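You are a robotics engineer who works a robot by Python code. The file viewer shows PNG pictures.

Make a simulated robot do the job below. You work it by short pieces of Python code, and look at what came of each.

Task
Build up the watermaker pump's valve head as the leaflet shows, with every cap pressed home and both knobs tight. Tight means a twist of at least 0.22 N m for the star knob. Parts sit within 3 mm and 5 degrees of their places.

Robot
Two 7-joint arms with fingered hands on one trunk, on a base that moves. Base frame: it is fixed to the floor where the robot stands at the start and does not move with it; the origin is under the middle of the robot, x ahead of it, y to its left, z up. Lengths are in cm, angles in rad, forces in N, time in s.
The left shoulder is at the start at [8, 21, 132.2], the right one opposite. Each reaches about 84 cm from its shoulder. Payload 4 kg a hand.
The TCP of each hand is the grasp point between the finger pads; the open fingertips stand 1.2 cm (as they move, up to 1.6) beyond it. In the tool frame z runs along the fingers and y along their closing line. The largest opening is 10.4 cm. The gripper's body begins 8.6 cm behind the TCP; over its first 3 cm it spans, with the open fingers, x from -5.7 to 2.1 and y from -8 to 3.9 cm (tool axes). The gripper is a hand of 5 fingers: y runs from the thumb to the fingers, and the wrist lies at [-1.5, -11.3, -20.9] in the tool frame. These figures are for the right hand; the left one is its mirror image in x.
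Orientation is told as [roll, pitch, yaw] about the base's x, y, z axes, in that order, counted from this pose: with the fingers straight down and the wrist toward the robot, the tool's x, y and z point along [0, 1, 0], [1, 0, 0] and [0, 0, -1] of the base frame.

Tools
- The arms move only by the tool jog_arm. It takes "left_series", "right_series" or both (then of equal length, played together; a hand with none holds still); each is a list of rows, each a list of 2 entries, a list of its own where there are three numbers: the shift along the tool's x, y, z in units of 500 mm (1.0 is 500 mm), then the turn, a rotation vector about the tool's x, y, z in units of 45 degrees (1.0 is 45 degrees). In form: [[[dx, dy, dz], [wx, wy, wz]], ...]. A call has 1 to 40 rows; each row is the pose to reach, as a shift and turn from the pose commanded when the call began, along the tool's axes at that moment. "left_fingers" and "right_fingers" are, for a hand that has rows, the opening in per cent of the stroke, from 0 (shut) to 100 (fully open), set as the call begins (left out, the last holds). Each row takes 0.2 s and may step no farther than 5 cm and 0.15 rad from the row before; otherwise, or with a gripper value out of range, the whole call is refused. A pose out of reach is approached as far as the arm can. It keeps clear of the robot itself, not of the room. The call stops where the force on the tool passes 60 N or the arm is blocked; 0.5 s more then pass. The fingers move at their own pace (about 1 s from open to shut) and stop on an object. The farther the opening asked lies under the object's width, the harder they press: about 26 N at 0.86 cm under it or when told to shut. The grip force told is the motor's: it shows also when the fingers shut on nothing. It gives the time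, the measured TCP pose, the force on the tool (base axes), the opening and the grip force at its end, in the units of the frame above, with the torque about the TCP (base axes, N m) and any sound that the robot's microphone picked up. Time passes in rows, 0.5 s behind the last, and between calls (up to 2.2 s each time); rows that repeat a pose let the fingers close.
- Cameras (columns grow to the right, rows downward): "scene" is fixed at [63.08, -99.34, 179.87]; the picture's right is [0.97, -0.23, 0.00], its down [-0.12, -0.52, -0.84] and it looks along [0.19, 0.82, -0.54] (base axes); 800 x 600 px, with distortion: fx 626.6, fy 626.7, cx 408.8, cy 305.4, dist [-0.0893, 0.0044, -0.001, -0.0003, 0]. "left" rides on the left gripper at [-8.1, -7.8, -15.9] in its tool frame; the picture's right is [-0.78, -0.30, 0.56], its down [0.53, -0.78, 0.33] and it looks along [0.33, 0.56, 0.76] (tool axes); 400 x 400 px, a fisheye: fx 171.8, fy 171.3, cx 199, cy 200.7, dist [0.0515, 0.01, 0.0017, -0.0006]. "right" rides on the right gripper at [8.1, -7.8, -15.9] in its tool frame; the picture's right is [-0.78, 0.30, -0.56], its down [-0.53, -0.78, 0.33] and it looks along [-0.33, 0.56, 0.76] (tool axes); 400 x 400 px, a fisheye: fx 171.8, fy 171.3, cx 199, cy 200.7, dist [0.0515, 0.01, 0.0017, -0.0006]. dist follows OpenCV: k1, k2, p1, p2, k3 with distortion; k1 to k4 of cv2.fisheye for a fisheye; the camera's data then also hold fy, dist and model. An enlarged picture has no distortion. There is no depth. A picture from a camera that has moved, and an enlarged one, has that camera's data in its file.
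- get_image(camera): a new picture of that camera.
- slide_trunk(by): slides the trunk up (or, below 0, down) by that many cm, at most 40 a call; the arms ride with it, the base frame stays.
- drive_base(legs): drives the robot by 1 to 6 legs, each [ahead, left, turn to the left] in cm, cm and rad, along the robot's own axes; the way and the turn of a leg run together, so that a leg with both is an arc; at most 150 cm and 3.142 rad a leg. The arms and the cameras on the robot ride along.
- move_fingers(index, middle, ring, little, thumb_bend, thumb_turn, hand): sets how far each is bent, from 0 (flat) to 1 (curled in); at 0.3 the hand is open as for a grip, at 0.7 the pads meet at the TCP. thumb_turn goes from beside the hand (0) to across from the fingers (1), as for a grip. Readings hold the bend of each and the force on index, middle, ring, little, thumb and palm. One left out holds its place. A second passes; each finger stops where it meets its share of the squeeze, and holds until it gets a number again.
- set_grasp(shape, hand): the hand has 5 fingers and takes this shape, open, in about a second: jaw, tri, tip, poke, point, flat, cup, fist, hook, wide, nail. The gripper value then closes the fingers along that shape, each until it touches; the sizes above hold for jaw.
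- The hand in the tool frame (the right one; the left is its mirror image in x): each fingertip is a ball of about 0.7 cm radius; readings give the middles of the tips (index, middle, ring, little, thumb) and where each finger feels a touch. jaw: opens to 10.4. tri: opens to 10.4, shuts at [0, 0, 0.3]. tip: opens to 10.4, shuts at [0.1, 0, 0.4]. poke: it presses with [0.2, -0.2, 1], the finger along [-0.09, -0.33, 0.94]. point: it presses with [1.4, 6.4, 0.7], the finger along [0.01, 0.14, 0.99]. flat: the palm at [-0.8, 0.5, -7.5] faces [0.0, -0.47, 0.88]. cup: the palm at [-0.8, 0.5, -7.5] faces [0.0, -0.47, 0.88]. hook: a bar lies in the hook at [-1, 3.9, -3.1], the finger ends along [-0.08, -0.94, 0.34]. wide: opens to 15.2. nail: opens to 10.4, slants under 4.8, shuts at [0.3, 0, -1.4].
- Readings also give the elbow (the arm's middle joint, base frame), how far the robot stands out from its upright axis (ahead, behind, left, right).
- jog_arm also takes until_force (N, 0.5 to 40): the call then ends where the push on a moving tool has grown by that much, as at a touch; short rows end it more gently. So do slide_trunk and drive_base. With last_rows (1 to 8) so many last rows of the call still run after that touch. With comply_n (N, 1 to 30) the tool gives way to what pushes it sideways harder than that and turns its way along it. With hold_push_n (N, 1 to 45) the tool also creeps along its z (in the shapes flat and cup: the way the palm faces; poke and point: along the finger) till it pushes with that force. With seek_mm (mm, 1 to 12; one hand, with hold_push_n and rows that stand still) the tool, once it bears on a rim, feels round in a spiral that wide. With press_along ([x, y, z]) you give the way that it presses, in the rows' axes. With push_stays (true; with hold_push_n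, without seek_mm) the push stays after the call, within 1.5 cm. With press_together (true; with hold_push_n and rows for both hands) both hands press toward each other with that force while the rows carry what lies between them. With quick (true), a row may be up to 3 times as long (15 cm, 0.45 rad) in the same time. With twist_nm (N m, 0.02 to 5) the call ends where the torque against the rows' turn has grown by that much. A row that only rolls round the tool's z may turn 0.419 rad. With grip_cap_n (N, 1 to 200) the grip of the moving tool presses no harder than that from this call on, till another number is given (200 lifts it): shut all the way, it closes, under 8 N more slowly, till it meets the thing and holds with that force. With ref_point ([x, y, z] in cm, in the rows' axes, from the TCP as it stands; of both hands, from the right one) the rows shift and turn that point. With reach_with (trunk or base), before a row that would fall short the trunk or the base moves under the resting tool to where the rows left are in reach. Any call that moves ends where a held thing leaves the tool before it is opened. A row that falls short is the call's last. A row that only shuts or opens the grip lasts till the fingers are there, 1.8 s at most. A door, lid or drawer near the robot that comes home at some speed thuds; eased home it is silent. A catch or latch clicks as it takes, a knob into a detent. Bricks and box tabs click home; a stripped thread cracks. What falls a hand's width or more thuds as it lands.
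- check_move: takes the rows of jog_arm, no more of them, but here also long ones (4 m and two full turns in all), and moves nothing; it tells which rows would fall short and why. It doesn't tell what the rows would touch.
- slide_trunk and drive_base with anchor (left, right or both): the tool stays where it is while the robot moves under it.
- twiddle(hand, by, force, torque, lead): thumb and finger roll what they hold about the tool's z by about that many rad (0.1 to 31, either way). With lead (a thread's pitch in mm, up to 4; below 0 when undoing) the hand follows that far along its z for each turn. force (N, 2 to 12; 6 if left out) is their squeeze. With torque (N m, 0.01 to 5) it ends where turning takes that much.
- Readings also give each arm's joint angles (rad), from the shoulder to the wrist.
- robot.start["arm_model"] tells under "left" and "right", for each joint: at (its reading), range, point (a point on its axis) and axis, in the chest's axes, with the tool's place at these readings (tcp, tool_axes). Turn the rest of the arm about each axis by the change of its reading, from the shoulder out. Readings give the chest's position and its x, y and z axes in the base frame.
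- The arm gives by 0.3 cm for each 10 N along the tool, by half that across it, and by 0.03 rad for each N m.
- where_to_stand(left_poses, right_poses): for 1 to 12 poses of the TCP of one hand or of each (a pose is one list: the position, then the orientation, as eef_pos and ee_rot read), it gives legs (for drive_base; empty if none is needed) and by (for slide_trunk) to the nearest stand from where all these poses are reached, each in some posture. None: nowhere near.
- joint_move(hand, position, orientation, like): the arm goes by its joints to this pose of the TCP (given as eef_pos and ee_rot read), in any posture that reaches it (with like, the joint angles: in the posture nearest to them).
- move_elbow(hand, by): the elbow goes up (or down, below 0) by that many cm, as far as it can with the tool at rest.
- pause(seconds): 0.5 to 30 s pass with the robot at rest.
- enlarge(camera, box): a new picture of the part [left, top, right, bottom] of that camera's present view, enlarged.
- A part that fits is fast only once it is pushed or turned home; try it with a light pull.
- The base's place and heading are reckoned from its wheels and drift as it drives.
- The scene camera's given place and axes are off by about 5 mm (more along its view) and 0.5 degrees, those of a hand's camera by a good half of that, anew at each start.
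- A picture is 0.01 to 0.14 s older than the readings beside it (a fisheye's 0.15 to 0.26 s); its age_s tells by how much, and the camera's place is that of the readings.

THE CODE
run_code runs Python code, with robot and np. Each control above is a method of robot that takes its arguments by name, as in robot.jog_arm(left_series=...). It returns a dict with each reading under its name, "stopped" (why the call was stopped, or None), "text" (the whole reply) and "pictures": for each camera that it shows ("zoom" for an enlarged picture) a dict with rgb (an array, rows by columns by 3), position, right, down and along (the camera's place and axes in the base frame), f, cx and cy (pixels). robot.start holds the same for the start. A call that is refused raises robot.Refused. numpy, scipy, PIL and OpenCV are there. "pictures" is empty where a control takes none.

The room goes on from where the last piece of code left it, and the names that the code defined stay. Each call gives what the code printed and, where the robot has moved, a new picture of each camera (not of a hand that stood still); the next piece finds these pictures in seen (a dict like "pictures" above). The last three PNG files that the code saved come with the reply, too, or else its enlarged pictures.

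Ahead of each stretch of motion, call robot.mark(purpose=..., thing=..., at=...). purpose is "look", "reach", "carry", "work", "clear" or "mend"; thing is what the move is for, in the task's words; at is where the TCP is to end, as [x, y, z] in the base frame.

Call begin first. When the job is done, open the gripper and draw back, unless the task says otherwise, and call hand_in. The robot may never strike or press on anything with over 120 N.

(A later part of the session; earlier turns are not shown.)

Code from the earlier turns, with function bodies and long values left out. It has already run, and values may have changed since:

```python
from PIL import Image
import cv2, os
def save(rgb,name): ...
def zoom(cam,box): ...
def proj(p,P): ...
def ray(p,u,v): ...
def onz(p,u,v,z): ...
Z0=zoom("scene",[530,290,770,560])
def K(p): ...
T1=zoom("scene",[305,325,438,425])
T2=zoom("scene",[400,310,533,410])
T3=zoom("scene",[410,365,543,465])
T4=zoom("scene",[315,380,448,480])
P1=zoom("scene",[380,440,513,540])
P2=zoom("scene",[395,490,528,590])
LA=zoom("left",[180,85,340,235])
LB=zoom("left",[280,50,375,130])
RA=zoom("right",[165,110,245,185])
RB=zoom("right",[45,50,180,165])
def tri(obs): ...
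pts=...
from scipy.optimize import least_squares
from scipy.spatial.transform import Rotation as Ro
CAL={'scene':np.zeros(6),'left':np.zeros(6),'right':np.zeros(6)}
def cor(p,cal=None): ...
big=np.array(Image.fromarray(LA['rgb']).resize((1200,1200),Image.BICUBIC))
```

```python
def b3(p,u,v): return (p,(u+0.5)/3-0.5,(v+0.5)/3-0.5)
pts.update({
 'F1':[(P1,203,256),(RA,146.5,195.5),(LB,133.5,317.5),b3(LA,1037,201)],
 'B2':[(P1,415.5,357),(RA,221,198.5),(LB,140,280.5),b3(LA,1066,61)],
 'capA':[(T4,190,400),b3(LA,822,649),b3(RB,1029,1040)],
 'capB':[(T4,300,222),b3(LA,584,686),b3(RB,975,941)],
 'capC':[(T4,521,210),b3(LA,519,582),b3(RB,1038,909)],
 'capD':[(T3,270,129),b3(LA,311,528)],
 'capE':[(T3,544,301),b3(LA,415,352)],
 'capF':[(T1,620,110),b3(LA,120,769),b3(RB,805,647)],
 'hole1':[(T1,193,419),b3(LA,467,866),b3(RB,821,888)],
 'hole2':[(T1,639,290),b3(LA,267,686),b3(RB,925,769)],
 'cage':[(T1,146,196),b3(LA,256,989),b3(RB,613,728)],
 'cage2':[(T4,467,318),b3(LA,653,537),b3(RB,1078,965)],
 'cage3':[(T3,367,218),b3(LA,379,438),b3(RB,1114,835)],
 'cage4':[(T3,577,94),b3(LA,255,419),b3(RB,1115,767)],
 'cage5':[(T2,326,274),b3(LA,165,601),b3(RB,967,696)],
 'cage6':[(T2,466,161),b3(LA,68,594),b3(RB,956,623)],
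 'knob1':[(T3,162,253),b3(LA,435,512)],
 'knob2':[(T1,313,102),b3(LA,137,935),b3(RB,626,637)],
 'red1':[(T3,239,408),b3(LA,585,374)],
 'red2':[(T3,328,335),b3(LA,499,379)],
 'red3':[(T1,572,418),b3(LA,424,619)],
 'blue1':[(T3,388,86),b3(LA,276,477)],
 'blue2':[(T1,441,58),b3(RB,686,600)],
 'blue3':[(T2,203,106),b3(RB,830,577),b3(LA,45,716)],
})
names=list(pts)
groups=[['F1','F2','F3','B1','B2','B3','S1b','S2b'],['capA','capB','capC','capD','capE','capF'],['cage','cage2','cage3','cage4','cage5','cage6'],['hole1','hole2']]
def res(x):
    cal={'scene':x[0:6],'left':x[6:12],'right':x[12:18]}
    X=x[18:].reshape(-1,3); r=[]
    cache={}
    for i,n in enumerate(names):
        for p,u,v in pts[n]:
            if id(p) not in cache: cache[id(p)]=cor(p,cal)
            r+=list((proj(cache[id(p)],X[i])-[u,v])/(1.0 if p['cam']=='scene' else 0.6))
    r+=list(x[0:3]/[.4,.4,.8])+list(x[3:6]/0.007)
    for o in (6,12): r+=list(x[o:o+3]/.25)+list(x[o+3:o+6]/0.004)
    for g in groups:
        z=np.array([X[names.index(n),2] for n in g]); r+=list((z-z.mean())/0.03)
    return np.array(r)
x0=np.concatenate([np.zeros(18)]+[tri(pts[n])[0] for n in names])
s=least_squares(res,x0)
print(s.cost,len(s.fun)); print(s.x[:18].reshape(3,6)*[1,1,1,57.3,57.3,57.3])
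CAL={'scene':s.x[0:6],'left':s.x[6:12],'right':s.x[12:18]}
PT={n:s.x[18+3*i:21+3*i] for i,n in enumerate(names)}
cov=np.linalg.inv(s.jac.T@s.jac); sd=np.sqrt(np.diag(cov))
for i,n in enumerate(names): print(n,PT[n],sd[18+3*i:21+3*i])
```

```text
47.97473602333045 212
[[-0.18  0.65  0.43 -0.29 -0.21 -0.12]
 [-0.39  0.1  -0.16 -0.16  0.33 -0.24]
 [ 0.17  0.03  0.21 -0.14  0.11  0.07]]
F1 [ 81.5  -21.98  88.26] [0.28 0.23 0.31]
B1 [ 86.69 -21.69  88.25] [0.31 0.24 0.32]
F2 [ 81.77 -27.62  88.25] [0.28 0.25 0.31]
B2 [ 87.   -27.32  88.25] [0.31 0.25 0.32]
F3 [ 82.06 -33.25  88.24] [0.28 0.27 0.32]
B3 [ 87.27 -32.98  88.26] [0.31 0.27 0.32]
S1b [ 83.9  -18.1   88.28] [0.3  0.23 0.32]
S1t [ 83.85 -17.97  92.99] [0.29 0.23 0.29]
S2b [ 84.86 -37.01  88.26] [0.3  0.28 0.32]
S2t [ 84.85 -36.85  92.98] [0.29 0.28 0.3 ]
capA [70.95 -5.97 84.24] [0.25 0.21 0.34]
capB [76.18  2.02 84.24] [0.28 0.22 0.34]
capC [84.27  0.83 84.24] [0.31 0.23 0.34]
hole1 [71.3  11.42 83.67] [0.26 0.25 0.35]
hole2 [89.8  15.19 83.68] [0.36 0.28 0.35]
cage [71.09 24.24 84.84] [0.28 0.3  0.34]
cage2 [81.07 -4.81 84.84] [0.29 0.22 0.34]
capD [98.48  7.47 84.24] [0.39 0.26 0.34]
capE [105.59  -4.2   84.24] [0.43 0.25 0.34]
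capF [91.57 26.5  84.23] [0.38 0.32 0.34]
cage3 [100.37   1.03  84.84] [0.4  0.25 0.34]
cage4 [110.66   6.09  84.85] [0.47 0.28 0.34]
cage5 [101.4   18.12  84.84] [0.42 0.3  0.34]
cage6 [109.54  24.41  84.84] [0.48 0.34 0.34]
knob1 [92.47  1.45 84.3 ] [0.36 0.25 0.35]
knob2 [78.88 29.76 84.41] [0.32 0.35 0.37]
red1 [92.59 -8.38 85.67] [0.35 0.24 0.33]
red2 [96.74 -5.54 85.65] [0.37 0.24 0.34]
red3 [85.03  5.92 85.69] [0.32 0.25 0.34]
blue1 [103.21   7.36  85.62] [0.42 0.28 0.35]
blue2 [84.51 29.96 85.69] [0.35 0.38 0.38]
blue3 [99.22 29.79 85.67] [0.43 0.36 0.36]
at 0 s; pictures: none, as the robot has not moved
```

```python
def zat(p,u,v,xy):
    # height at which the ray passes the vertical through xy
    q=cor(p); d=ray(q,u,v); o=q['position']; t=((np.array(xy[:2])-o[:2])@d[:2])/(d[:2]@d[:2]); return o[2]+t*d[2]
def wid(p,px,X):
    q=cor(p); return px*((np.array(X)-q['position'])@q['along'])/q['f']
def crop(p,c,h,s=8):
    u,v=int(round(c[0])),int(round(c[1]))
    im=Image.fromarray(p['rgb']).crop((u-h,v-h,u+h,v+h)).resize((2*h*s,2*h*s),Image.BICUBIC)
    return np.array(im),(u-h,v-h,s)
def circ(c,r,n=72):
    a=np.linspace(0,2*np.pi,n,endpoint=False); return np.array(c)+np.stack([r*np.cos(a),r*np.sin(a),0*a],1)
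def draw(im,o,p,P,col=(0,255,0)):
    for u,v in proj(cor(p),P):
        cv2.circle(im,(int(round((u-o[0]+.5)*o[2]-.5)),int(round((v-o[1]+.5)*o[2]-.5))),1,col,-1)
def show(p,X,cs,h=60,s=5,gain=1.0):
    X=np.array(X,float)
    im,o=crop(p,proj(cor(p),X),h,s); im=np.clip(im*gain,0,255).astype(np.uint8).copy()
    for r,dz in cs: draw(im,o,p,circ(X+[0,0,dz],r))
    return im
a=show(T3,PT['red2']-[0,0,1.5],[(0.6,1.5),(0.6,0.3),(1.2,-1.0),(1.2,-1.6)],gain=1.4)
b=show(T3,PT['cage3']-[0,0,1.2],[(1.2,1.2),(0.72,1.2),(1.2,-1.2)],gain=1.2)
c=show(T3,PT['capE']-[0,0,0.9],[(1.55,0.9),(1.55,-0.9)],gain=1.4)
d=show(T3,PT['knob1']-[0,0,0.9],[(1.65,0.9),(0.4,0.9),(1.65,-0.1),(0.7,-0.9)],gain=2.4)
e=show(P1,PT['B2'],[(1.3,0),(1.3,-1.6)],gain=2)
f=show(P1,PT['S1b']+[0,0,2.35],[(0.35,2.35),(0.35,-2.35)],h=75,s=4,gain=1.4)
save(np.vstack([np.hstack([a,b,c]),np.hstack([d,e,f])]),'l0.png')
poses=[[71,-6,84,0,0,0],[110.7,6,84,0,0,0.3],[109.5,24.4,84,0,0,0.5],[71,24,84,0,0,0.7],[99,30,85,0,0,0.7],[79,30,84,0,0,0.7],[82,-33,90,0,0,0],[85,-37,93,0,0,0],[82,-33,100,0,0,0],[71,-6,98,0,0,0]]
print(robot.where_to_stand(right_poses=poses)['text'])
```

```text
legs: [[52.5, 22.5, 0.0], [0.0, 0.0, 0.262]]
by: 0.0
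at 0 s; pictures: scene, l0.png
```

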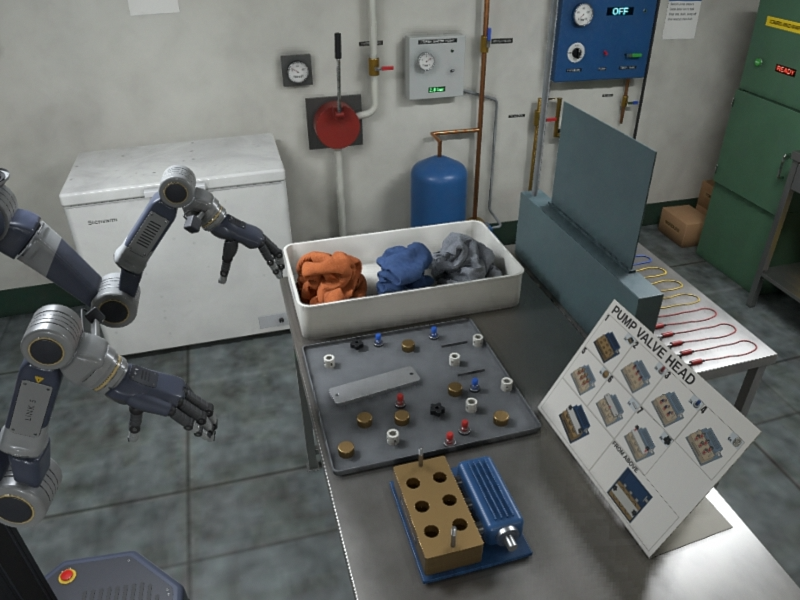

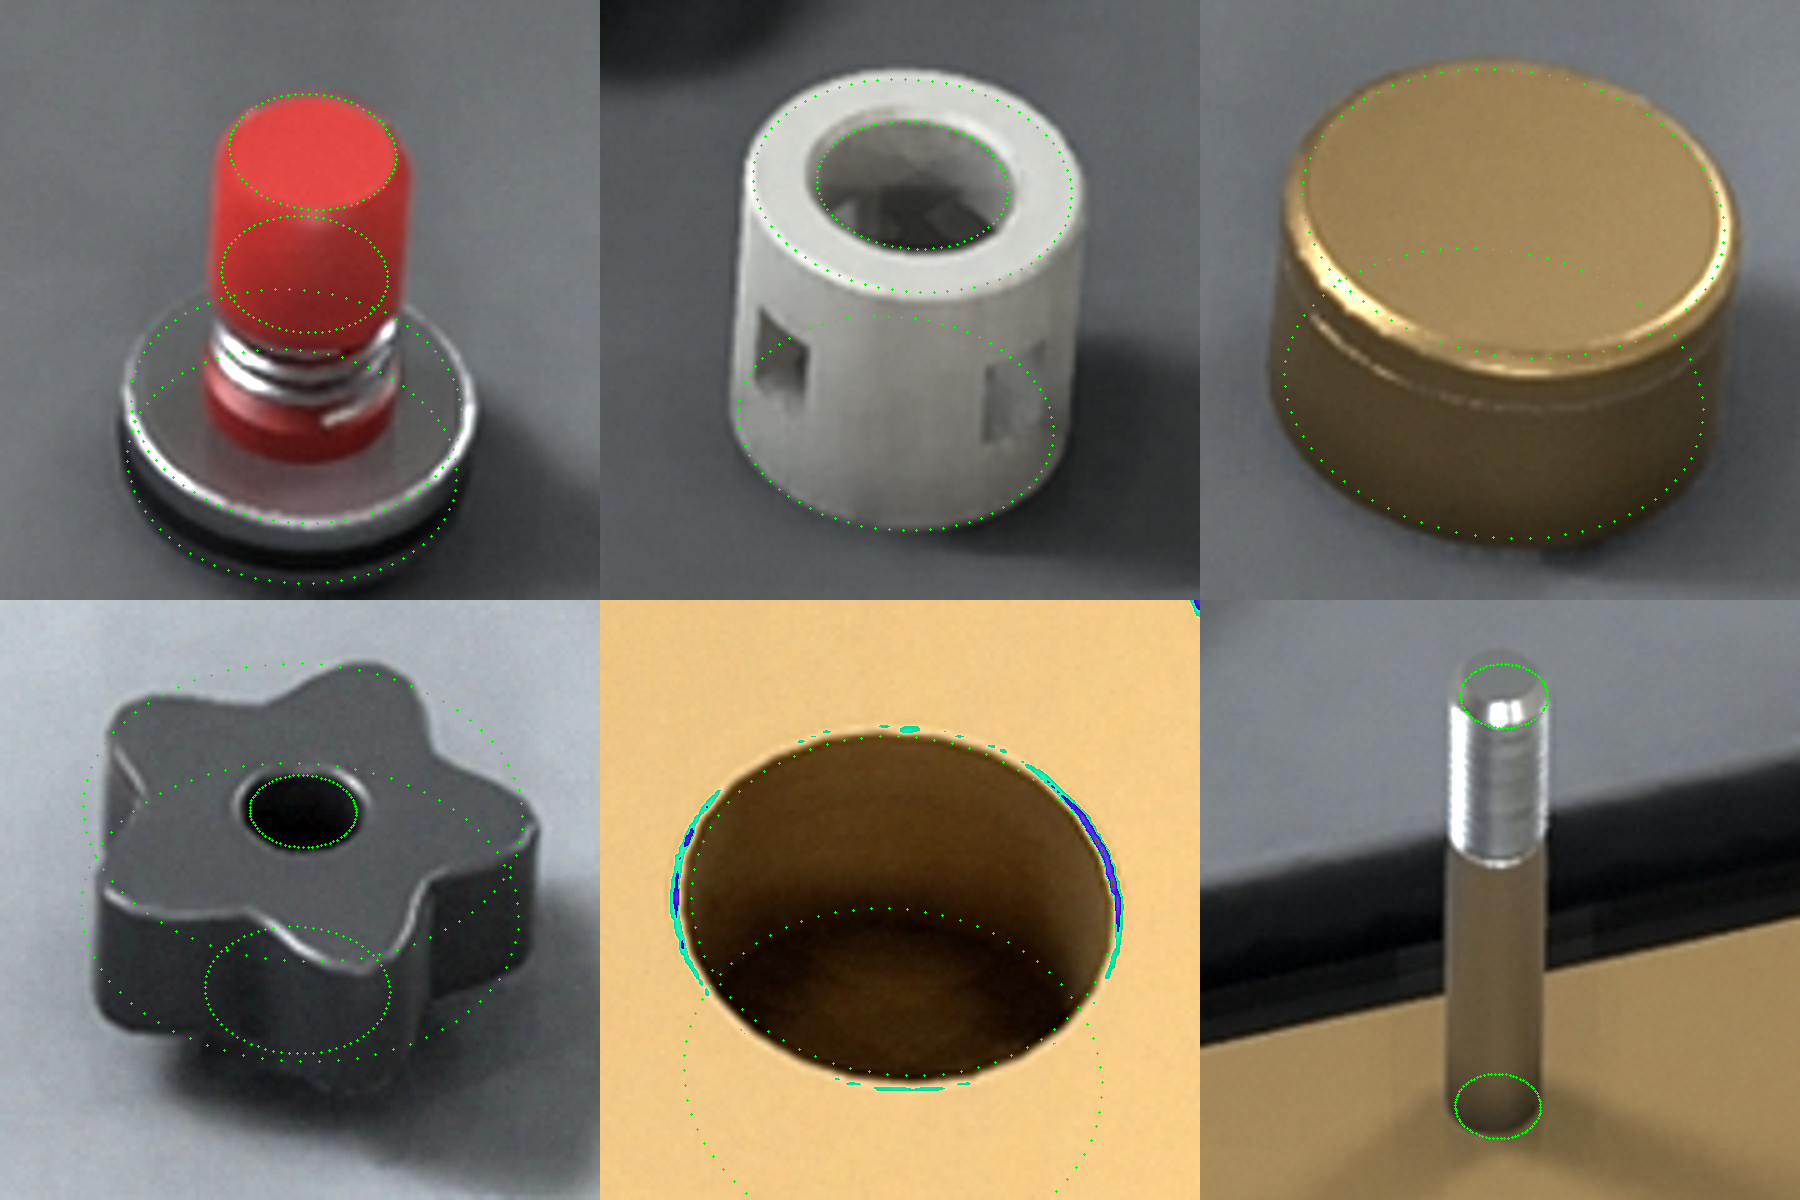

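```python
RC=zoom("right",[20,100,240,300]); RC['cam']='right'
LC=zoom("left",[200,130,398,380]); LC['cam']='left'
SC=zoom("scene",[0,380,400,600]); SC['cam']='scene'
def up(p,s=2.5,g=1.5): return np.clip(np.array(Image.fromarray(p['rgb']).resize((int(p['rgb'].shape[1]*s),int(p['rgb'].shape[0]*s)),Image.BICUBIC)).astype(float)*g,0,255)
save(up(RC),'l0.png'); save(up(LC),'l1.png'); save(up(SC,1),'l2.png')
```

```text
at 0 s; pictures: l0.png, l1.png, l2.png
```

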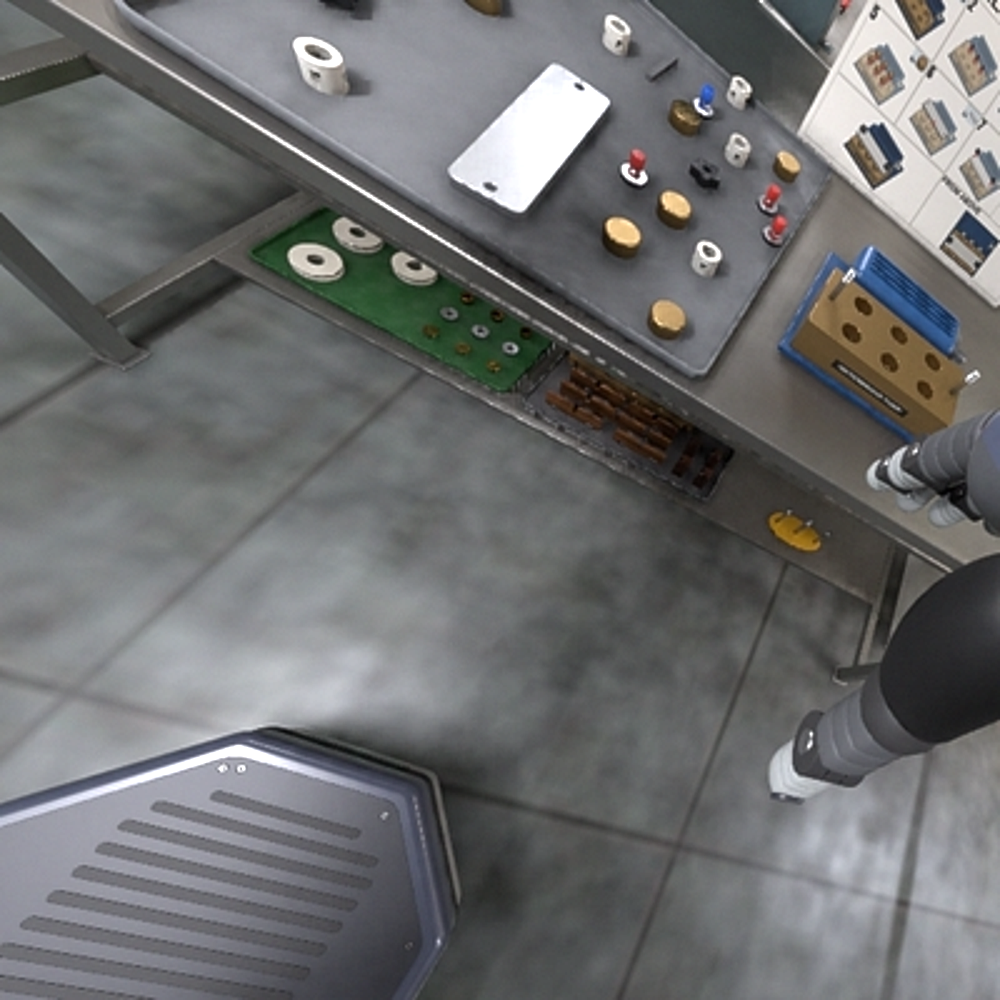

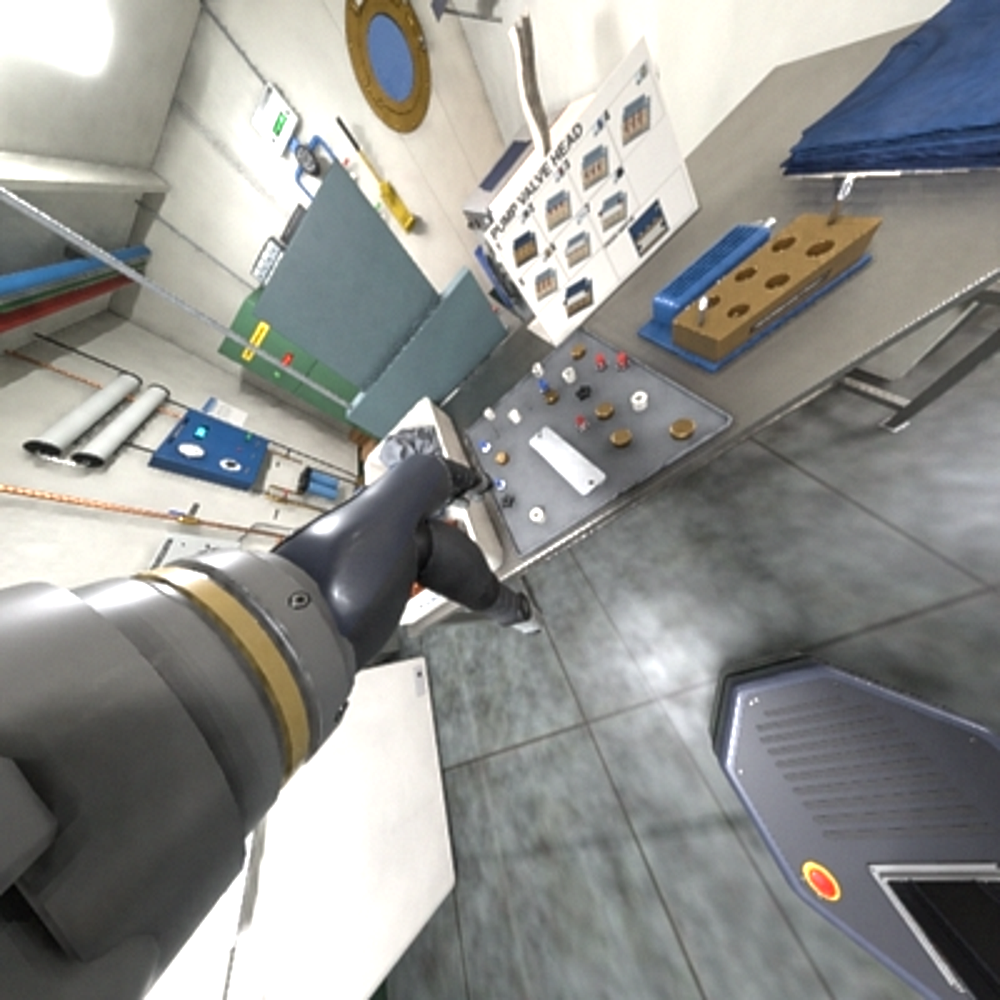

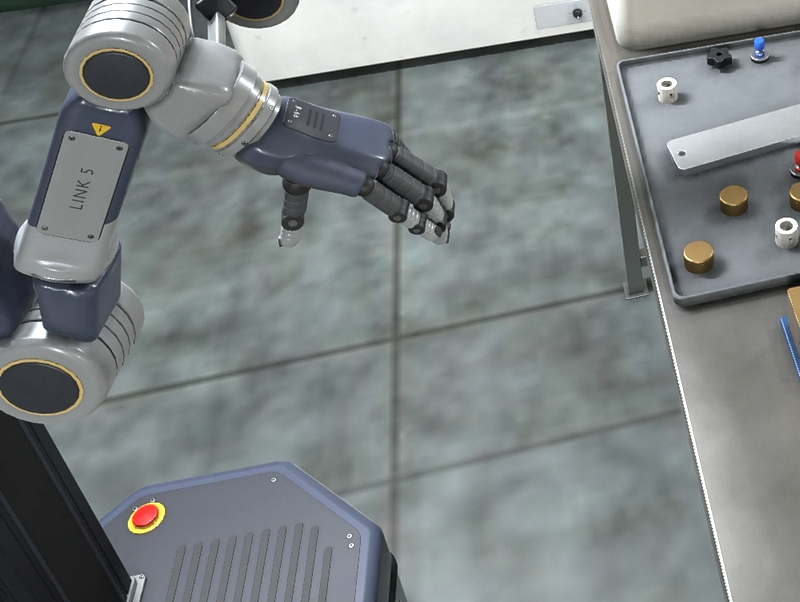

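```python
def oz(p,u,v,z): return onz(cor(p),u,v,z)
f1=oz(RC,125/2.5,357/2.5,0); f2=oz(RC,845/2.5,675/2.5,0); print('feet',f1,f2)
print('bar z',zat(RC,108/2.5,318/2.5,f1))
for z in (12,16,20): print(z,oz(RC,215/2.5,258/2.5,z),oz(RC,870/2.5,603/2.5,z))
print('table edge',oz(SC,648,245,82),oz(SC,724,598,82))
print('base',tri([(cor(SC),273,480),(cor(LC),741/2.5,772/2.5)]),tri([(cor(SC),349,540),(cor(LC),753/2.5,702/2.5),(cor(RC),231/2.5,769/2.5)]))
for u,v in [(285,462),(382,525),(140,487)]: print(oz(SC,u,v,28))
for u,v in [(268,728),(438,770),(462,900)]: print(oz(RC,u/2.5,v/2.5,22))
for u,v in [(722,665),(810,655),(714,745),(1000,725),(840,930)]: print(oz(LC,u/2.5,v/2.5,25))
ST=zoom("scene",[270,205,540,345]); ST['cam']='scene'; save(ST['rgb'],'l0.png')
```

```text
feet [64.32 68.13  0.  ] [ 73.33 -82.96   0.  ]
bar z 9.786351448551898
12 [82.79 66.68 12.  ] [ 90.62 -76.9   12.  ]
16 [81.11 63.84 16.  ] [ 88.67 -74.71  16.  ]
20 [79.44 61.   20.  ] [ 86.72 -72.52  20.  ]
table edge [65.67 -1.5  82.  ] [ 67.59 -43.9   82.  ]
base (array([ 8.5 , 20.75, 25.25]), [0.28, 0.28]) (array([20.36,  8.54, 24.96]), [0.16, 0.32, 0.23])
[11.01 21.23 28.  ]
[25.59  7.74 28.  ]
[-8.6  21.59 28.  ]
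[25.09  9.11 22.  ]
[ 26.47 -11.01  22.  ]
[ 13.44 -23.59  22.  ]
[28.81  9.7  25.  ]
[26.27 -9.09 25.  ]
[13.52 23.18 25.  ]
[  9.88 -25.64  25.  ]
[-14.48  20.34  25.  ]
at 0 s; pictures: l0.png
```

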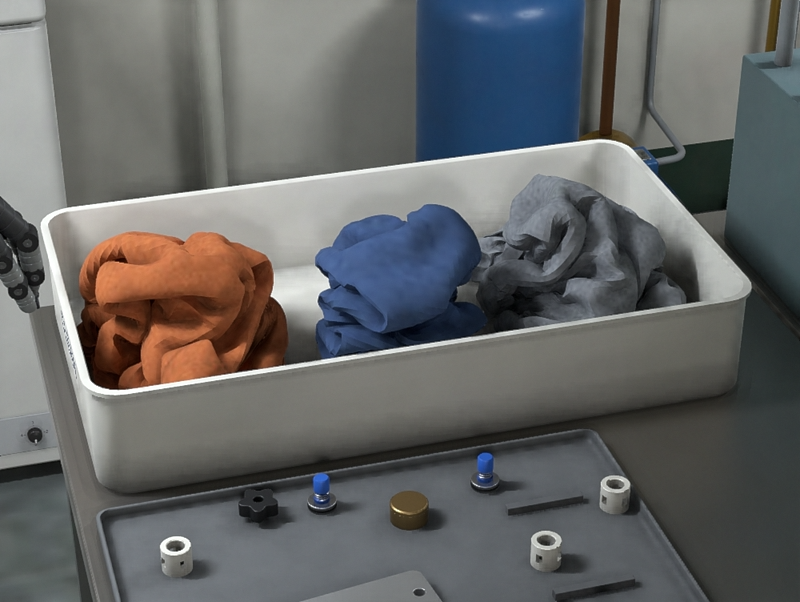

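```python
a=oz(ST,135,492,82); b=oz(ST,720,397,82); print('tub foot',a,b,'rim z',zat(ST,122,397,a))
print('tub rim',tri([(cor(ST),748,288),b3(cor(RB),926,357)]))
print('tray corners',oz(ST,100,512,83.2),oz(ST,590,430,83.2),oz(T3,780,365,83.2),oz(T4,120,545,83.2))
print('leaflet',oz(Z0,146,252,82.2),oz(Z0,396,586,82.2),tri([(cor(Z0),310,20),(cor(LC),484/2.5,233/2.5)]),tri([(cor(Z0),644,311),(cor(LC),644/2.5,38/2.5)]))
AM=robot.start['arm_model']
R0=np.array([[0,1,0],[1,0,0],[0,0,-1.]])
def Rof(rpy): return Ro.from_euler('xyz',rpy).as_matrix()@R0
def fk(h,q,full=False):
    m=AM[h]; R=np.eye(3); t=np.zeros(3); P=[];A=[]
    for i in range(7):
        p=np.array(m['point'][i]); a=np.array(m['axis'][i]); a=a/np.linalg.norm(a)
        P.append(R@p+t);A.append(R@a)
        Ri=Ro.from_rotvec(a*(q[i]-m['at'][i])).as_matrix()
        t=R@(p-Ri@p)+t; R=R@Ri
    pos=R@np.array(m['tcp'])+t; Rt=R@np.array(m['tool_axes']).T
    return (pos,Rt,np.array(P),np.array(A)) if full else (pos,Rt)
def ik(h,pos,Rt,q0=None,it=80):
    m=AM[h]; rg=np.array(m['range']); q=np.array(m['at'] if q0 is None else q0,float)
    for _ in range(it):
        p,R,P,A=fk(h,q,True)
        e=np.r_[(pos-p)/30,Ro.from_matrix(Rt@R.T).as_rotvec()]
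        if np.linalg.norm(e)<1e-4: break
        J=np.vstack([np.cross(A,p-P).T/30,A.T])
        dq=J.T@np.linalg.solve(J@J.T+1e-3*np.eye(6),e)
        dq*=min(1,0.3/np.abs(dq).max())
        q=np.clip(q+dq,rg[:,0]+0.03,rg[:,1]-0.03)
    return q,np.linalg.norm(e),P
def test(h,base,zc,X,yaw):
    Rb=Ro.from_euler('z',base[2]).as_matrix(); o=np.array([base[0]+0.5,base[1],zc])
    q,e,P=ik(h,Rb.T@(np.array(X)-o),Rb.T@Rof([0,0,yaw]))
    return q,e,Rb@P[3]+o,np.linalg.norm(P[5]-P[1])
base=(47,12,0.3)
for zc in (132,122):
  for n,yaw in [('cage6',.6),('cage4',.3),('capE',.1),('blue3',.7),('blue2',.8),('knob2',.8),('cage',.8),('capA',0.3),('capB',0.5),('red1',0.3),('F3',0),('F1',0),('S2t',0),('F3',.7),('F1',.7),('B3',.7)]:
    q,e,el,d=test('right',base,zc,PT[n],yaw); print(zc,n,yaw,round(e,3),q,el,round(d,1))
```

```text
tub foot [68.72 36.56 82.  ] [125.32  39.53  82.  ] rim z 92.16862117818995
tub rim (array([127.21,  39.88,  93.18]), [0.41, 0.41])
tray corners [65.39 32.6  83.2 ] [110.77  35.22  83.2 ] [113.31  -8.31  83.2 ] [ 67.81 -11.05  83.2 ]
leaflet [115.52  -1.74  82.2 ] [119.66 -43.85  82.2 ] (array([130.18,  -0.58, 108.88]), [0.07, 0.07]) (array([134.69, -42.42, 108.25]), [0.15, 0.15])
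132 cage6 0.6 0.0 [-0.06  0.64 -0.34  0.86  0.19 -0.83  0.01] [ 76.58  -0.73 106.8 ] 52.9
132 cage4 0.3 0.0 [ 0.24  0.4  -0.18  1.17  0.13 -0.93 -0.09] [ 71.05  -5.5  103.68] 47.7
132 capE 0.1 0.0 [ 0.39  0.18 -0.07  1.42  0.1  -0.96 -0.15] [ 64.53  -6.23 102.17] 42.9
132 blue3 0.7 0.0 [-0.15  0.46 -0.44  1.16  0.08 -0.94  0.19] [ 72.04  -1.48 104.38] 48.1
132 blue2 0.8 0.0 [-0.18  0.14 -0.6   1.54 -0.12 -1.04  0.33] [ 63.91  -5.58 102.1 ] 40.4
132 knob2 0.8 0.0 [-0.19  0.03 -0.7   1.59 -0.25 -1.02  0.47] [ 61.1   -7.23 102.  ] 39.1
132 cage 0.8 0.0 [-0.08 -0.37 -0.75  1.82 -0.47 -0.94  0.38] [ 50.32 -11.56 104.54] 33.7
132 capA 0.3 0.0 [ 0.15 -1.07  0.21  2.07  0.72 -0.45 -0.76] [ 34.05  -9.52 119.3 ] 27.3
132 capB 0.5 0.0 [ 0.17 -0.81 -0.01  2.06  0.34 -0.67 -0.58] [ 38.13  -8.72 112.77] 27.5
132 red1 0.3 0.0 [ 0.53 -0.19  0.09  1.81  0.42 -1.11 -0.7 ] [ 53.83  -3.89 102.9 ] 33.9
132 F3 0 0.0 [ 1.    0.13  0.61  1.63  0.54 -1.56 -1.27] [ 63.64  -6.4  102.08] 38.2
132 F1 0 0.0 [ 0.76 -0.31  0.49  1.95  0.66 -1.29 -0.96] [ 51.89  -0.18 103.94] 30.3
132 S2t 0 0.0 [ 1.1   0.33  0.51  1.58  0.46 -1.68 -1.21] [ 67.47 -10.94 103.12] 39.3
132 F3 0.7 0.0 [ 1.18  0.39  0.47  1.34  0.43 -1.95 -1.89] [ 68.1  -12.82 103.66] 44.6
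132 F1 0.7 0.0 [ 0.88  0.02  0.52  1.73  0.64 -1.85 -1.65] [ 60.73  -4.33 102.  ] 36.0
132 B3 0.7 0.0 [ 1.14  0.45  0.38  1.25  0.47 -1.85 -1.78] [ 69.23 -13.65 104.19] 46.2
122 cage6 0.6 0.0 [-0.04  0.68 -0.31  1.12  0.18 -1.13  0.03] [77.79 -0.51 97.63] 48.7
122 cage4 0.3 0.0 [ 0.24  0.48 -0.16  1.41  0.12 -1.24 -0.07] [73.17 -5.33 94.53] 43.1
122 capE 0.1 0.0 [ 0.39  0.27 -0.07  1.66  0.09 -1.29 -0.11] [67.13 -6.45 92.6 ] 37.4
122 blue3 0.7 0.0 [-0.15  0.54 -0.41  1.39  0.11 -1.25  0.18] [74.02 -0.44 95.44] 43.6
122 blue2 0.8 0.0 [-0.23  0.26 -0.57  1.77 -0.05 -1.38  0.32] [66.95 -3.59 92.63] 34.9
122 knob2 0.8 0.0 [-0.27  0.15 -0.66  1.84 -0.18 -1.37  0.44] [64.16 -5.26 92.13] 33.1
122 cage 0.8 0.0 [-0.23 -0.2  -0.79  2.09 -0.42 -1.36  0.43] [ 55.53 -10.67  92.88] 26.6
122 capA 0.3 0.009 [ 0.62 -1.12  0.3   2.41  0.86 -0.93 -1.09] [ 34.81   3.57 110.68] 17.6
122 capB 0.5 0.0 [ 0.24 -0.86 -0.04  2.4   0.27 -0.96 -0.51] [ 37.    -7.22 104.01] 17.9
122 red1 0.3 0.0 [ 0.57 -0.07  0.06  2.07  0.37 -1.46 -0.57] [57.21 -4.56 92.23] 27.2
122 F3 0 0.0 [ 1.1   0.28  0.52  1.84  0.5  -1.87 -1.12] [66.5  -9.91 92.75] 33.1
122 F1 0 0.0 [ 0.9  -0.12  0.46  2.2   0.61 -1.71 -0.85] [57.31 -2.07 92.43] 23.7
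122 S2t 0 0.0 [ 1.18  0.51  0.43  1.73  0.44 -1.96 -1.05] [ 70.07 -15.26  94.96] 35.8
122 F3 0.7 0.036 [ 1.84  0.52 -0.46  1.53  0.95 -1.98 -1.43] [ 60.65 -19.07  95.06] 40.4
122 F1 0.7 0.153 [ 1.65  0.18 -0.28  1.94  0.81 -1.98 -1.35] [61.32 -9.16 92.15] 30.6
122 B3 0.7 0.016 [ 1.51  0.54 -0.18  1.45  0.8  -1.98 -1.43] [ 65.58 -18.74  95.28] 42.2
at 0 s; pictures: none, as the robot has not moved
```

```python
rg=np.array(AM['right']['range'])
tests=[('cage6',.5,0),('cage6',.5,8),('cage4',.3,0),('blue3',.6,0),('blue2',.7,0),('cage',.8,0),('capA',0.1,0),('capB',0.4,0),('F3',0,0),('F1',0,0),('S2t',0,0),('B3',.4,0),('F3',-.6,0),('F3',0,10)]
for base in [(44,8,0.35),(42,6,0.4),(42,10,0.35),(40,8,0.45),(40,4,0.45)]:
  for zc in (132,128):
    out=[]
    for n,yaw,dz in tests:
        q,e,el,d=test('right',base,zc,PT[n]+[0,0,dz],yaw)
        out.append(f"{n}:{np.minimum(q-rg[:,0],rg[:,1]-q).min():.2f}{'!' if e>1e-3 else ''}")
    print(base,zc,' '.join(out))
```

```text
(44, 8, 0.35) 132 cage6:0.59 cage6:0.85 cage4:1.01 blue3:0.93 blue2:0.95 cage:0.84 capA:0.14 capB:0.44 F3:0.53 F1:0.57 S2t:0.38 B3:0.35 F3:0.70 F3:0.20
(44, 8, 0.35) 128 cage6:0.74 cage6:0.88 cage4:0.99 blue3:0.97 blue2:0.82 cage:0.73 capA:0.08 capB:0.40 F3:0.40 F1:0.46 S2t:0.26 B3:0.24 F3:0.59 F3:0.06
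(42, 6, 0.4) 132 cage6:0.45 cage6:0.73 cage4:0.93 blue3:0.83 blue2:0.96 cage:0.89 capA:0.19 capB:0.50 F3:0.57 F1:0.57 S2t:0.41 B3:0.38 F3:0.69 F3:0.23
(42, 6, 0.4) 128 cage6:0.61 cage6:0.82 cage4:1.01 blue3:0.95 blue2:0.84 cage:0.78 capA:0.14 capB:0.43 F3:0.44 F1:0.46 S2t:0.28 B3:0.27 F3:0.58 F3:0.08
(42, 10, 0.35) 132 cage6:0.54 cage6:0.80 cage4:0.92 blue3:0.92 blue2:0.97 cage:0.80 capA:0.22 capB:0.49 F3:0.53 F1:0.64 S2t:0.40 B3:0.37 F3:0.78 F3:0.22
(42, 10, 0.35) 128 cage6:0.69 cage6:0.89 cage4:1.01 blue3:0.99 blue2:0.84 cage:0.69 capA:0.17 capB:0.41 F3:0.41 F1:0.54 S2t:0.29 B3:0.27 F3:0.68 F3:0.09
(40, 8, 0.45) 132 cage6:0.49 cage6:0.77 cage4:0.90 blue3:0.89 blue2:0.97 cage:0.82 capA:0.23 capB:0.51 F3:0.54 F1:0.64 S2t:0.40 B3:0.37 F3:0.77 F3:0.22
(40, 8, 0.45) 128 cage6:0.65 cage6:0.85 cage4:1.02 blue3:1.00 blue2:0.84 cage:0.71 capA:0.18 capB:0.42 F3:0.41 F1:0.53 S2t:0.29 B3:0.27 F3:0.67 F3:0.09
(40, 4, 0.45) 132 cage6:0.25 cage6:0.61 cage4:0.84 blue3:0.72 blue2:0.98 cage:0.93 capA:0.25 capB:0.57 F3:0.61 F1:0.57 S2t:0.44 B3:0.41 F3:0.68 F3:0.26
(40, 4, 0.45) 128 cage6:0.47 cage6:0.70 cage4:0.97 blue3:0.85 blue2:0.85 cage:0.81 capA:0.20 capB:0.45 F3:0.47 F1:0.46 S2t:0.31 B3:0.30 F3:0.58 F3:0.11
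at 0 s; pictures: none, as the robot has not moved
```

```python
robot.mark(purpose="reach",thing="red valve",at=[85.0,5.9,85.0])
r=robot.drive_base(legs=[[42,0,0.42]]); print(r['text'])
r=robot.set_grasp(shape="tip",hand="right"); print(r['text'])
```

```text
t: 3.5
left_eef_pos: [83.55, 50.05, 112.13]
left_ee_rot: [0.001, 0.005, 0.431]
left_wrist_force: [1.0, -0.7, 0.6]
left_wrist_torque: [0.0, 0.0, 0.01]
left_width: 10.37
left_grasp_force: 0.1
left_shape: jaw
left_bend: [0.3, 0.3, 0.3, 0.3, 0.3, 0.97]
left_finger forces: [0.0, 0.1, 0.0, 0.1, 0.0, 0.0]
left_fingertips: [[-0.59, 5.81, 0.3], [1.18, 5.86, 0.38], [2.9, 5.94, 0.02], [4.28, 5.71, -1.88], [0.01, -5.87, 0.23]]
left_joint angles: [0.07, 0.75, -0.082, 1.705, 0.052, -1.808, 0.038]
left_elbow: [55.81, 40.21, 109.18]
right_eef_pos: [89.12, 6.31, 110.3]
right_ee_rot: [0.0, 0.002, 0.43]
right_wrist_force: [-0.1, -0.8, 0.6]
right_wrist_torque: [-0.01, 0.01, -0.02]
right_width: 10.38
right_grasp_force: 0.0
right_shape: jaw
right_bend: [0.3, 0.3, 0.3, 0.3, 0.3, 0.97]
right_finger forces: [0.0, 0.1, 0.0, 0.0, 0.1, 0.0]
right_fingertips: [[0.6, 5.79, 0.32], [-1.06, 5.95, 0.46], [-2.77, 5.9, 0.03], [-4.3, 5.64, -1.9], [-0.05, -5.89, 0.2]]
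right_joint angles: [0.255, 0.435, -0.148, 2.213, 0.134, -1.995, -0.003]
right_elbow: [67.71, -5.53, 104.11]
trunk travel left (down, up): [-69.7, 14.3]
robot x, y, heading: [40.97, 8.62, 0.435]
stands out: [63.8, 27.0, 27.9, 29.1]
chest position: [41.26, 8.79, 132.11]
chest axes: [[0.9087, 0.4174, -0.0032], [-0.4174, 0.9087, -0.0001], [0.0029, 0.0014, 1.0]]
t: 4.4
left_eef_pos: [83.53, 50.03, 112.25]
left_ee_rot: [0.001, 0.003, 0.431]
left_wrist_force: [-0.8, 0.0, 0.6]
left_wrist_torque: [0.0, 0.0, -0.01]
left_width: 10.37
left_grasp_force: 0.1
left_shape: jaw
left_bend: [0.3, 0.3, 0.3, 0.3, 0.3, 0.97]
left_finger forces: [0.0, 0.1, 0.0, 0.0, 0.1, 0.0]
left_fingertips: [[-0.59, 5.81, 0.3], [1.18, 5.86, 0.38], [2.9, 5.94, 0.02], [4.28, 5.71, -1.88], [0.01, -5.87, 0.23]]
left_joint angles: [0.07, 0.75, -0.082, 1.707, 0.052, -1.808, 0.038]
left_elbow: [55.81, 40.21, 109.18]
right_eef_pos: [88.98, 6.22, 110.36]
right_ee_rot: [0.0, 0.001, 0.43]
right_wrist_force: [-0.4, 0.3, -0.1]
right_wrist_torque: [0.01, 0.0, 0.01]
right_width: 9.87
right_grasp_force: 0.1
right_shape: tip
right_bend: [0.31, 0.9, 0.93, 0.92, 0.33, 0.97]
right_finger forces: [0.0, 0.0, 0.1, 0.0, 0.1, 0.1]
right_fingertips: [[-0.05, 5.76, 0.34], [-0.89, -0.33, -4.31], [-2.5, -0.66, -5.21], [-3.61, -0.9, -5.51], [-0.05, -5.89, 0.2]]
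right_joint angles: [0.255, 0.435, -0.148, 2.215, 0.133, -1.995, -0.002]
right_elbow: [67.71, -5.53, 104.11]
trunk travel left (down, up): [-69.7, 14.3]
robot x, y, heading: [40.97, 8.62, 0.435]
stands out: [63.6, 27.0, 27.9, 29.1]
chest position: [41.13, 8.76, 132.17]
chest axes: [[0.9087, 0.4174, -0.0024], [-0.4174, 0.9087, 0.0001], [0.0022, 0.0009, 1.0]]
at 4 s; pictures: scene, right, left
```

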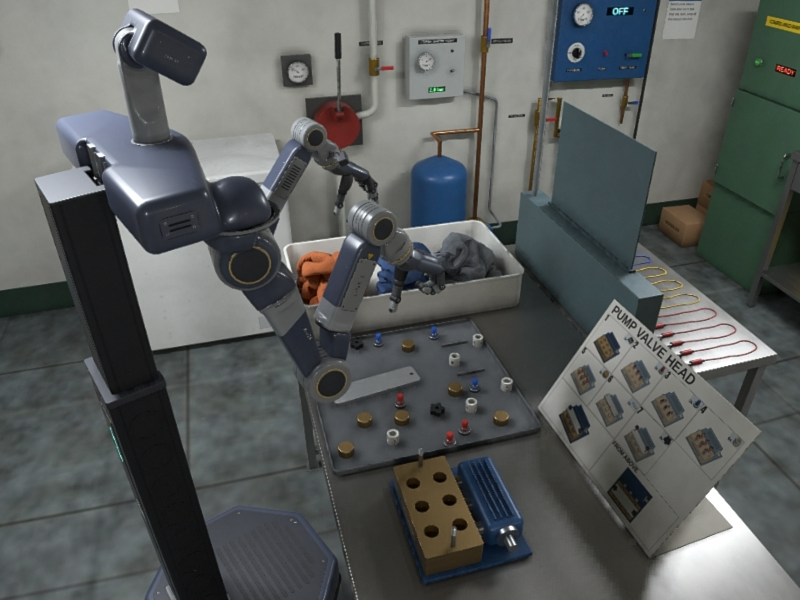

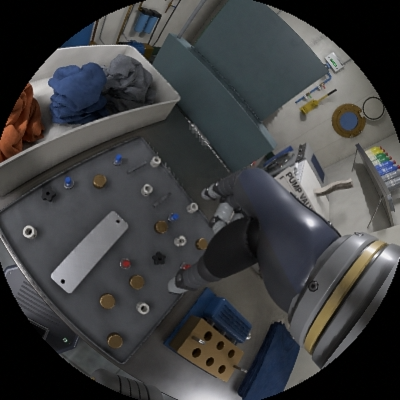

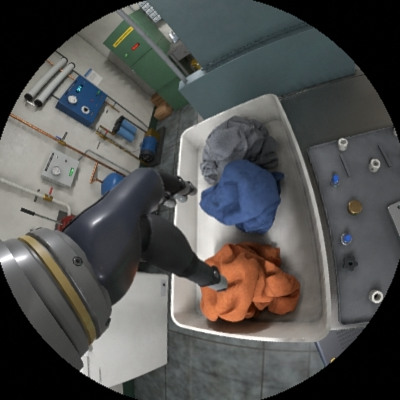

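```python
from scipy.spatial import ConvexHull
from scipy.ndimage import map_coordinates, gaussian_filter, gaussian_filter1d
import time
LAST=r
def rawproj(p,P):
    q=cor(p); d=np.asarray(P,float).reshape(-1,3)-q['position']
    x=d@q['right']; y=d@q['down']; z=d@q['along']; k=p['dist']
    if p['model']=='fisheye':
        rr=np.hypot(x,y); th=np.arctan2(rr,z); td=th*(1+k[0]*th**2+k[1]*th**4+k[2]*th**6+k[3]*th**8)
        return np.stack([p['cx']+p['f']*td*x/rr,p['cy']+p['fy']*td*y/rr],-1)
    x=x/z;y=y/z;r2=x*x+y*y;s=1+k[0]*r2+k[1]*r2*r2
    return np.stack([p['cx']+p['f']*(x*s+2*k[2]*x*y+k[3]*(r2+2*x*x)),p['cy']+p['fy']*(y*s+k[2]*(r2+2*y*y)+2*k[3]*x*y)],-1)
def grab(cam):
    p=robot.get_image(camera=cam)['pictures'][cam]; p['cam']=cam; return p
def zat3(raw,X,half=None):
    u,v=rawproj(raw,X)[0]; H,W=raw['rgb'].shape[:2]
    hw=half or (67 if raw['cam']=='scene' else 34); hh=hw*H/W
    u=np.clip(u,hw,W-hw); v=np.clip(v,hh,H-hh)
    p=zoom(raw['cam'],[int(u-hw),int(v-hh),int(u+hw),int(v+hh)]); p['cam']=raw['cam']; return p
raw=grab('right')
ZA=zat3(raw,PT['red3']); ZB=zat3(raw,(PT['F2']+PT['B2'])/2,40); ZC=zat3(raw,PT['cage5'],40)
def mark_pts(p,s=2):
    im=np.array(Image.fromarray(p['rgb']).resize((p['rgb'].shape[1]*s,p['rgb'].shape[0]*s),Image.BICUBIC))
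    for n,X in PT.items():
        u,v=(proj(cor(p),X)+.5)*s-.5
        if 0<u<im.shape[1] and 0<v<im.shape[0]: cv2.drawMarker(im,(int(u),int(v)),(0,255,0),cv2.MARKER_CROSS,10,1)
    return im
save(np.hstack([mark_pts(ZA),mark_pts(ZB)]),'l0.png'); save(mark_pts(ZC),'l1.png')
sraw=grab('scene'); SH=zat3(sraw,[88,6,113]); save(SH['rgb'],'l2.png')
```

```text
at 4 s; pictures: l0.png, l1.png, l2.png
```

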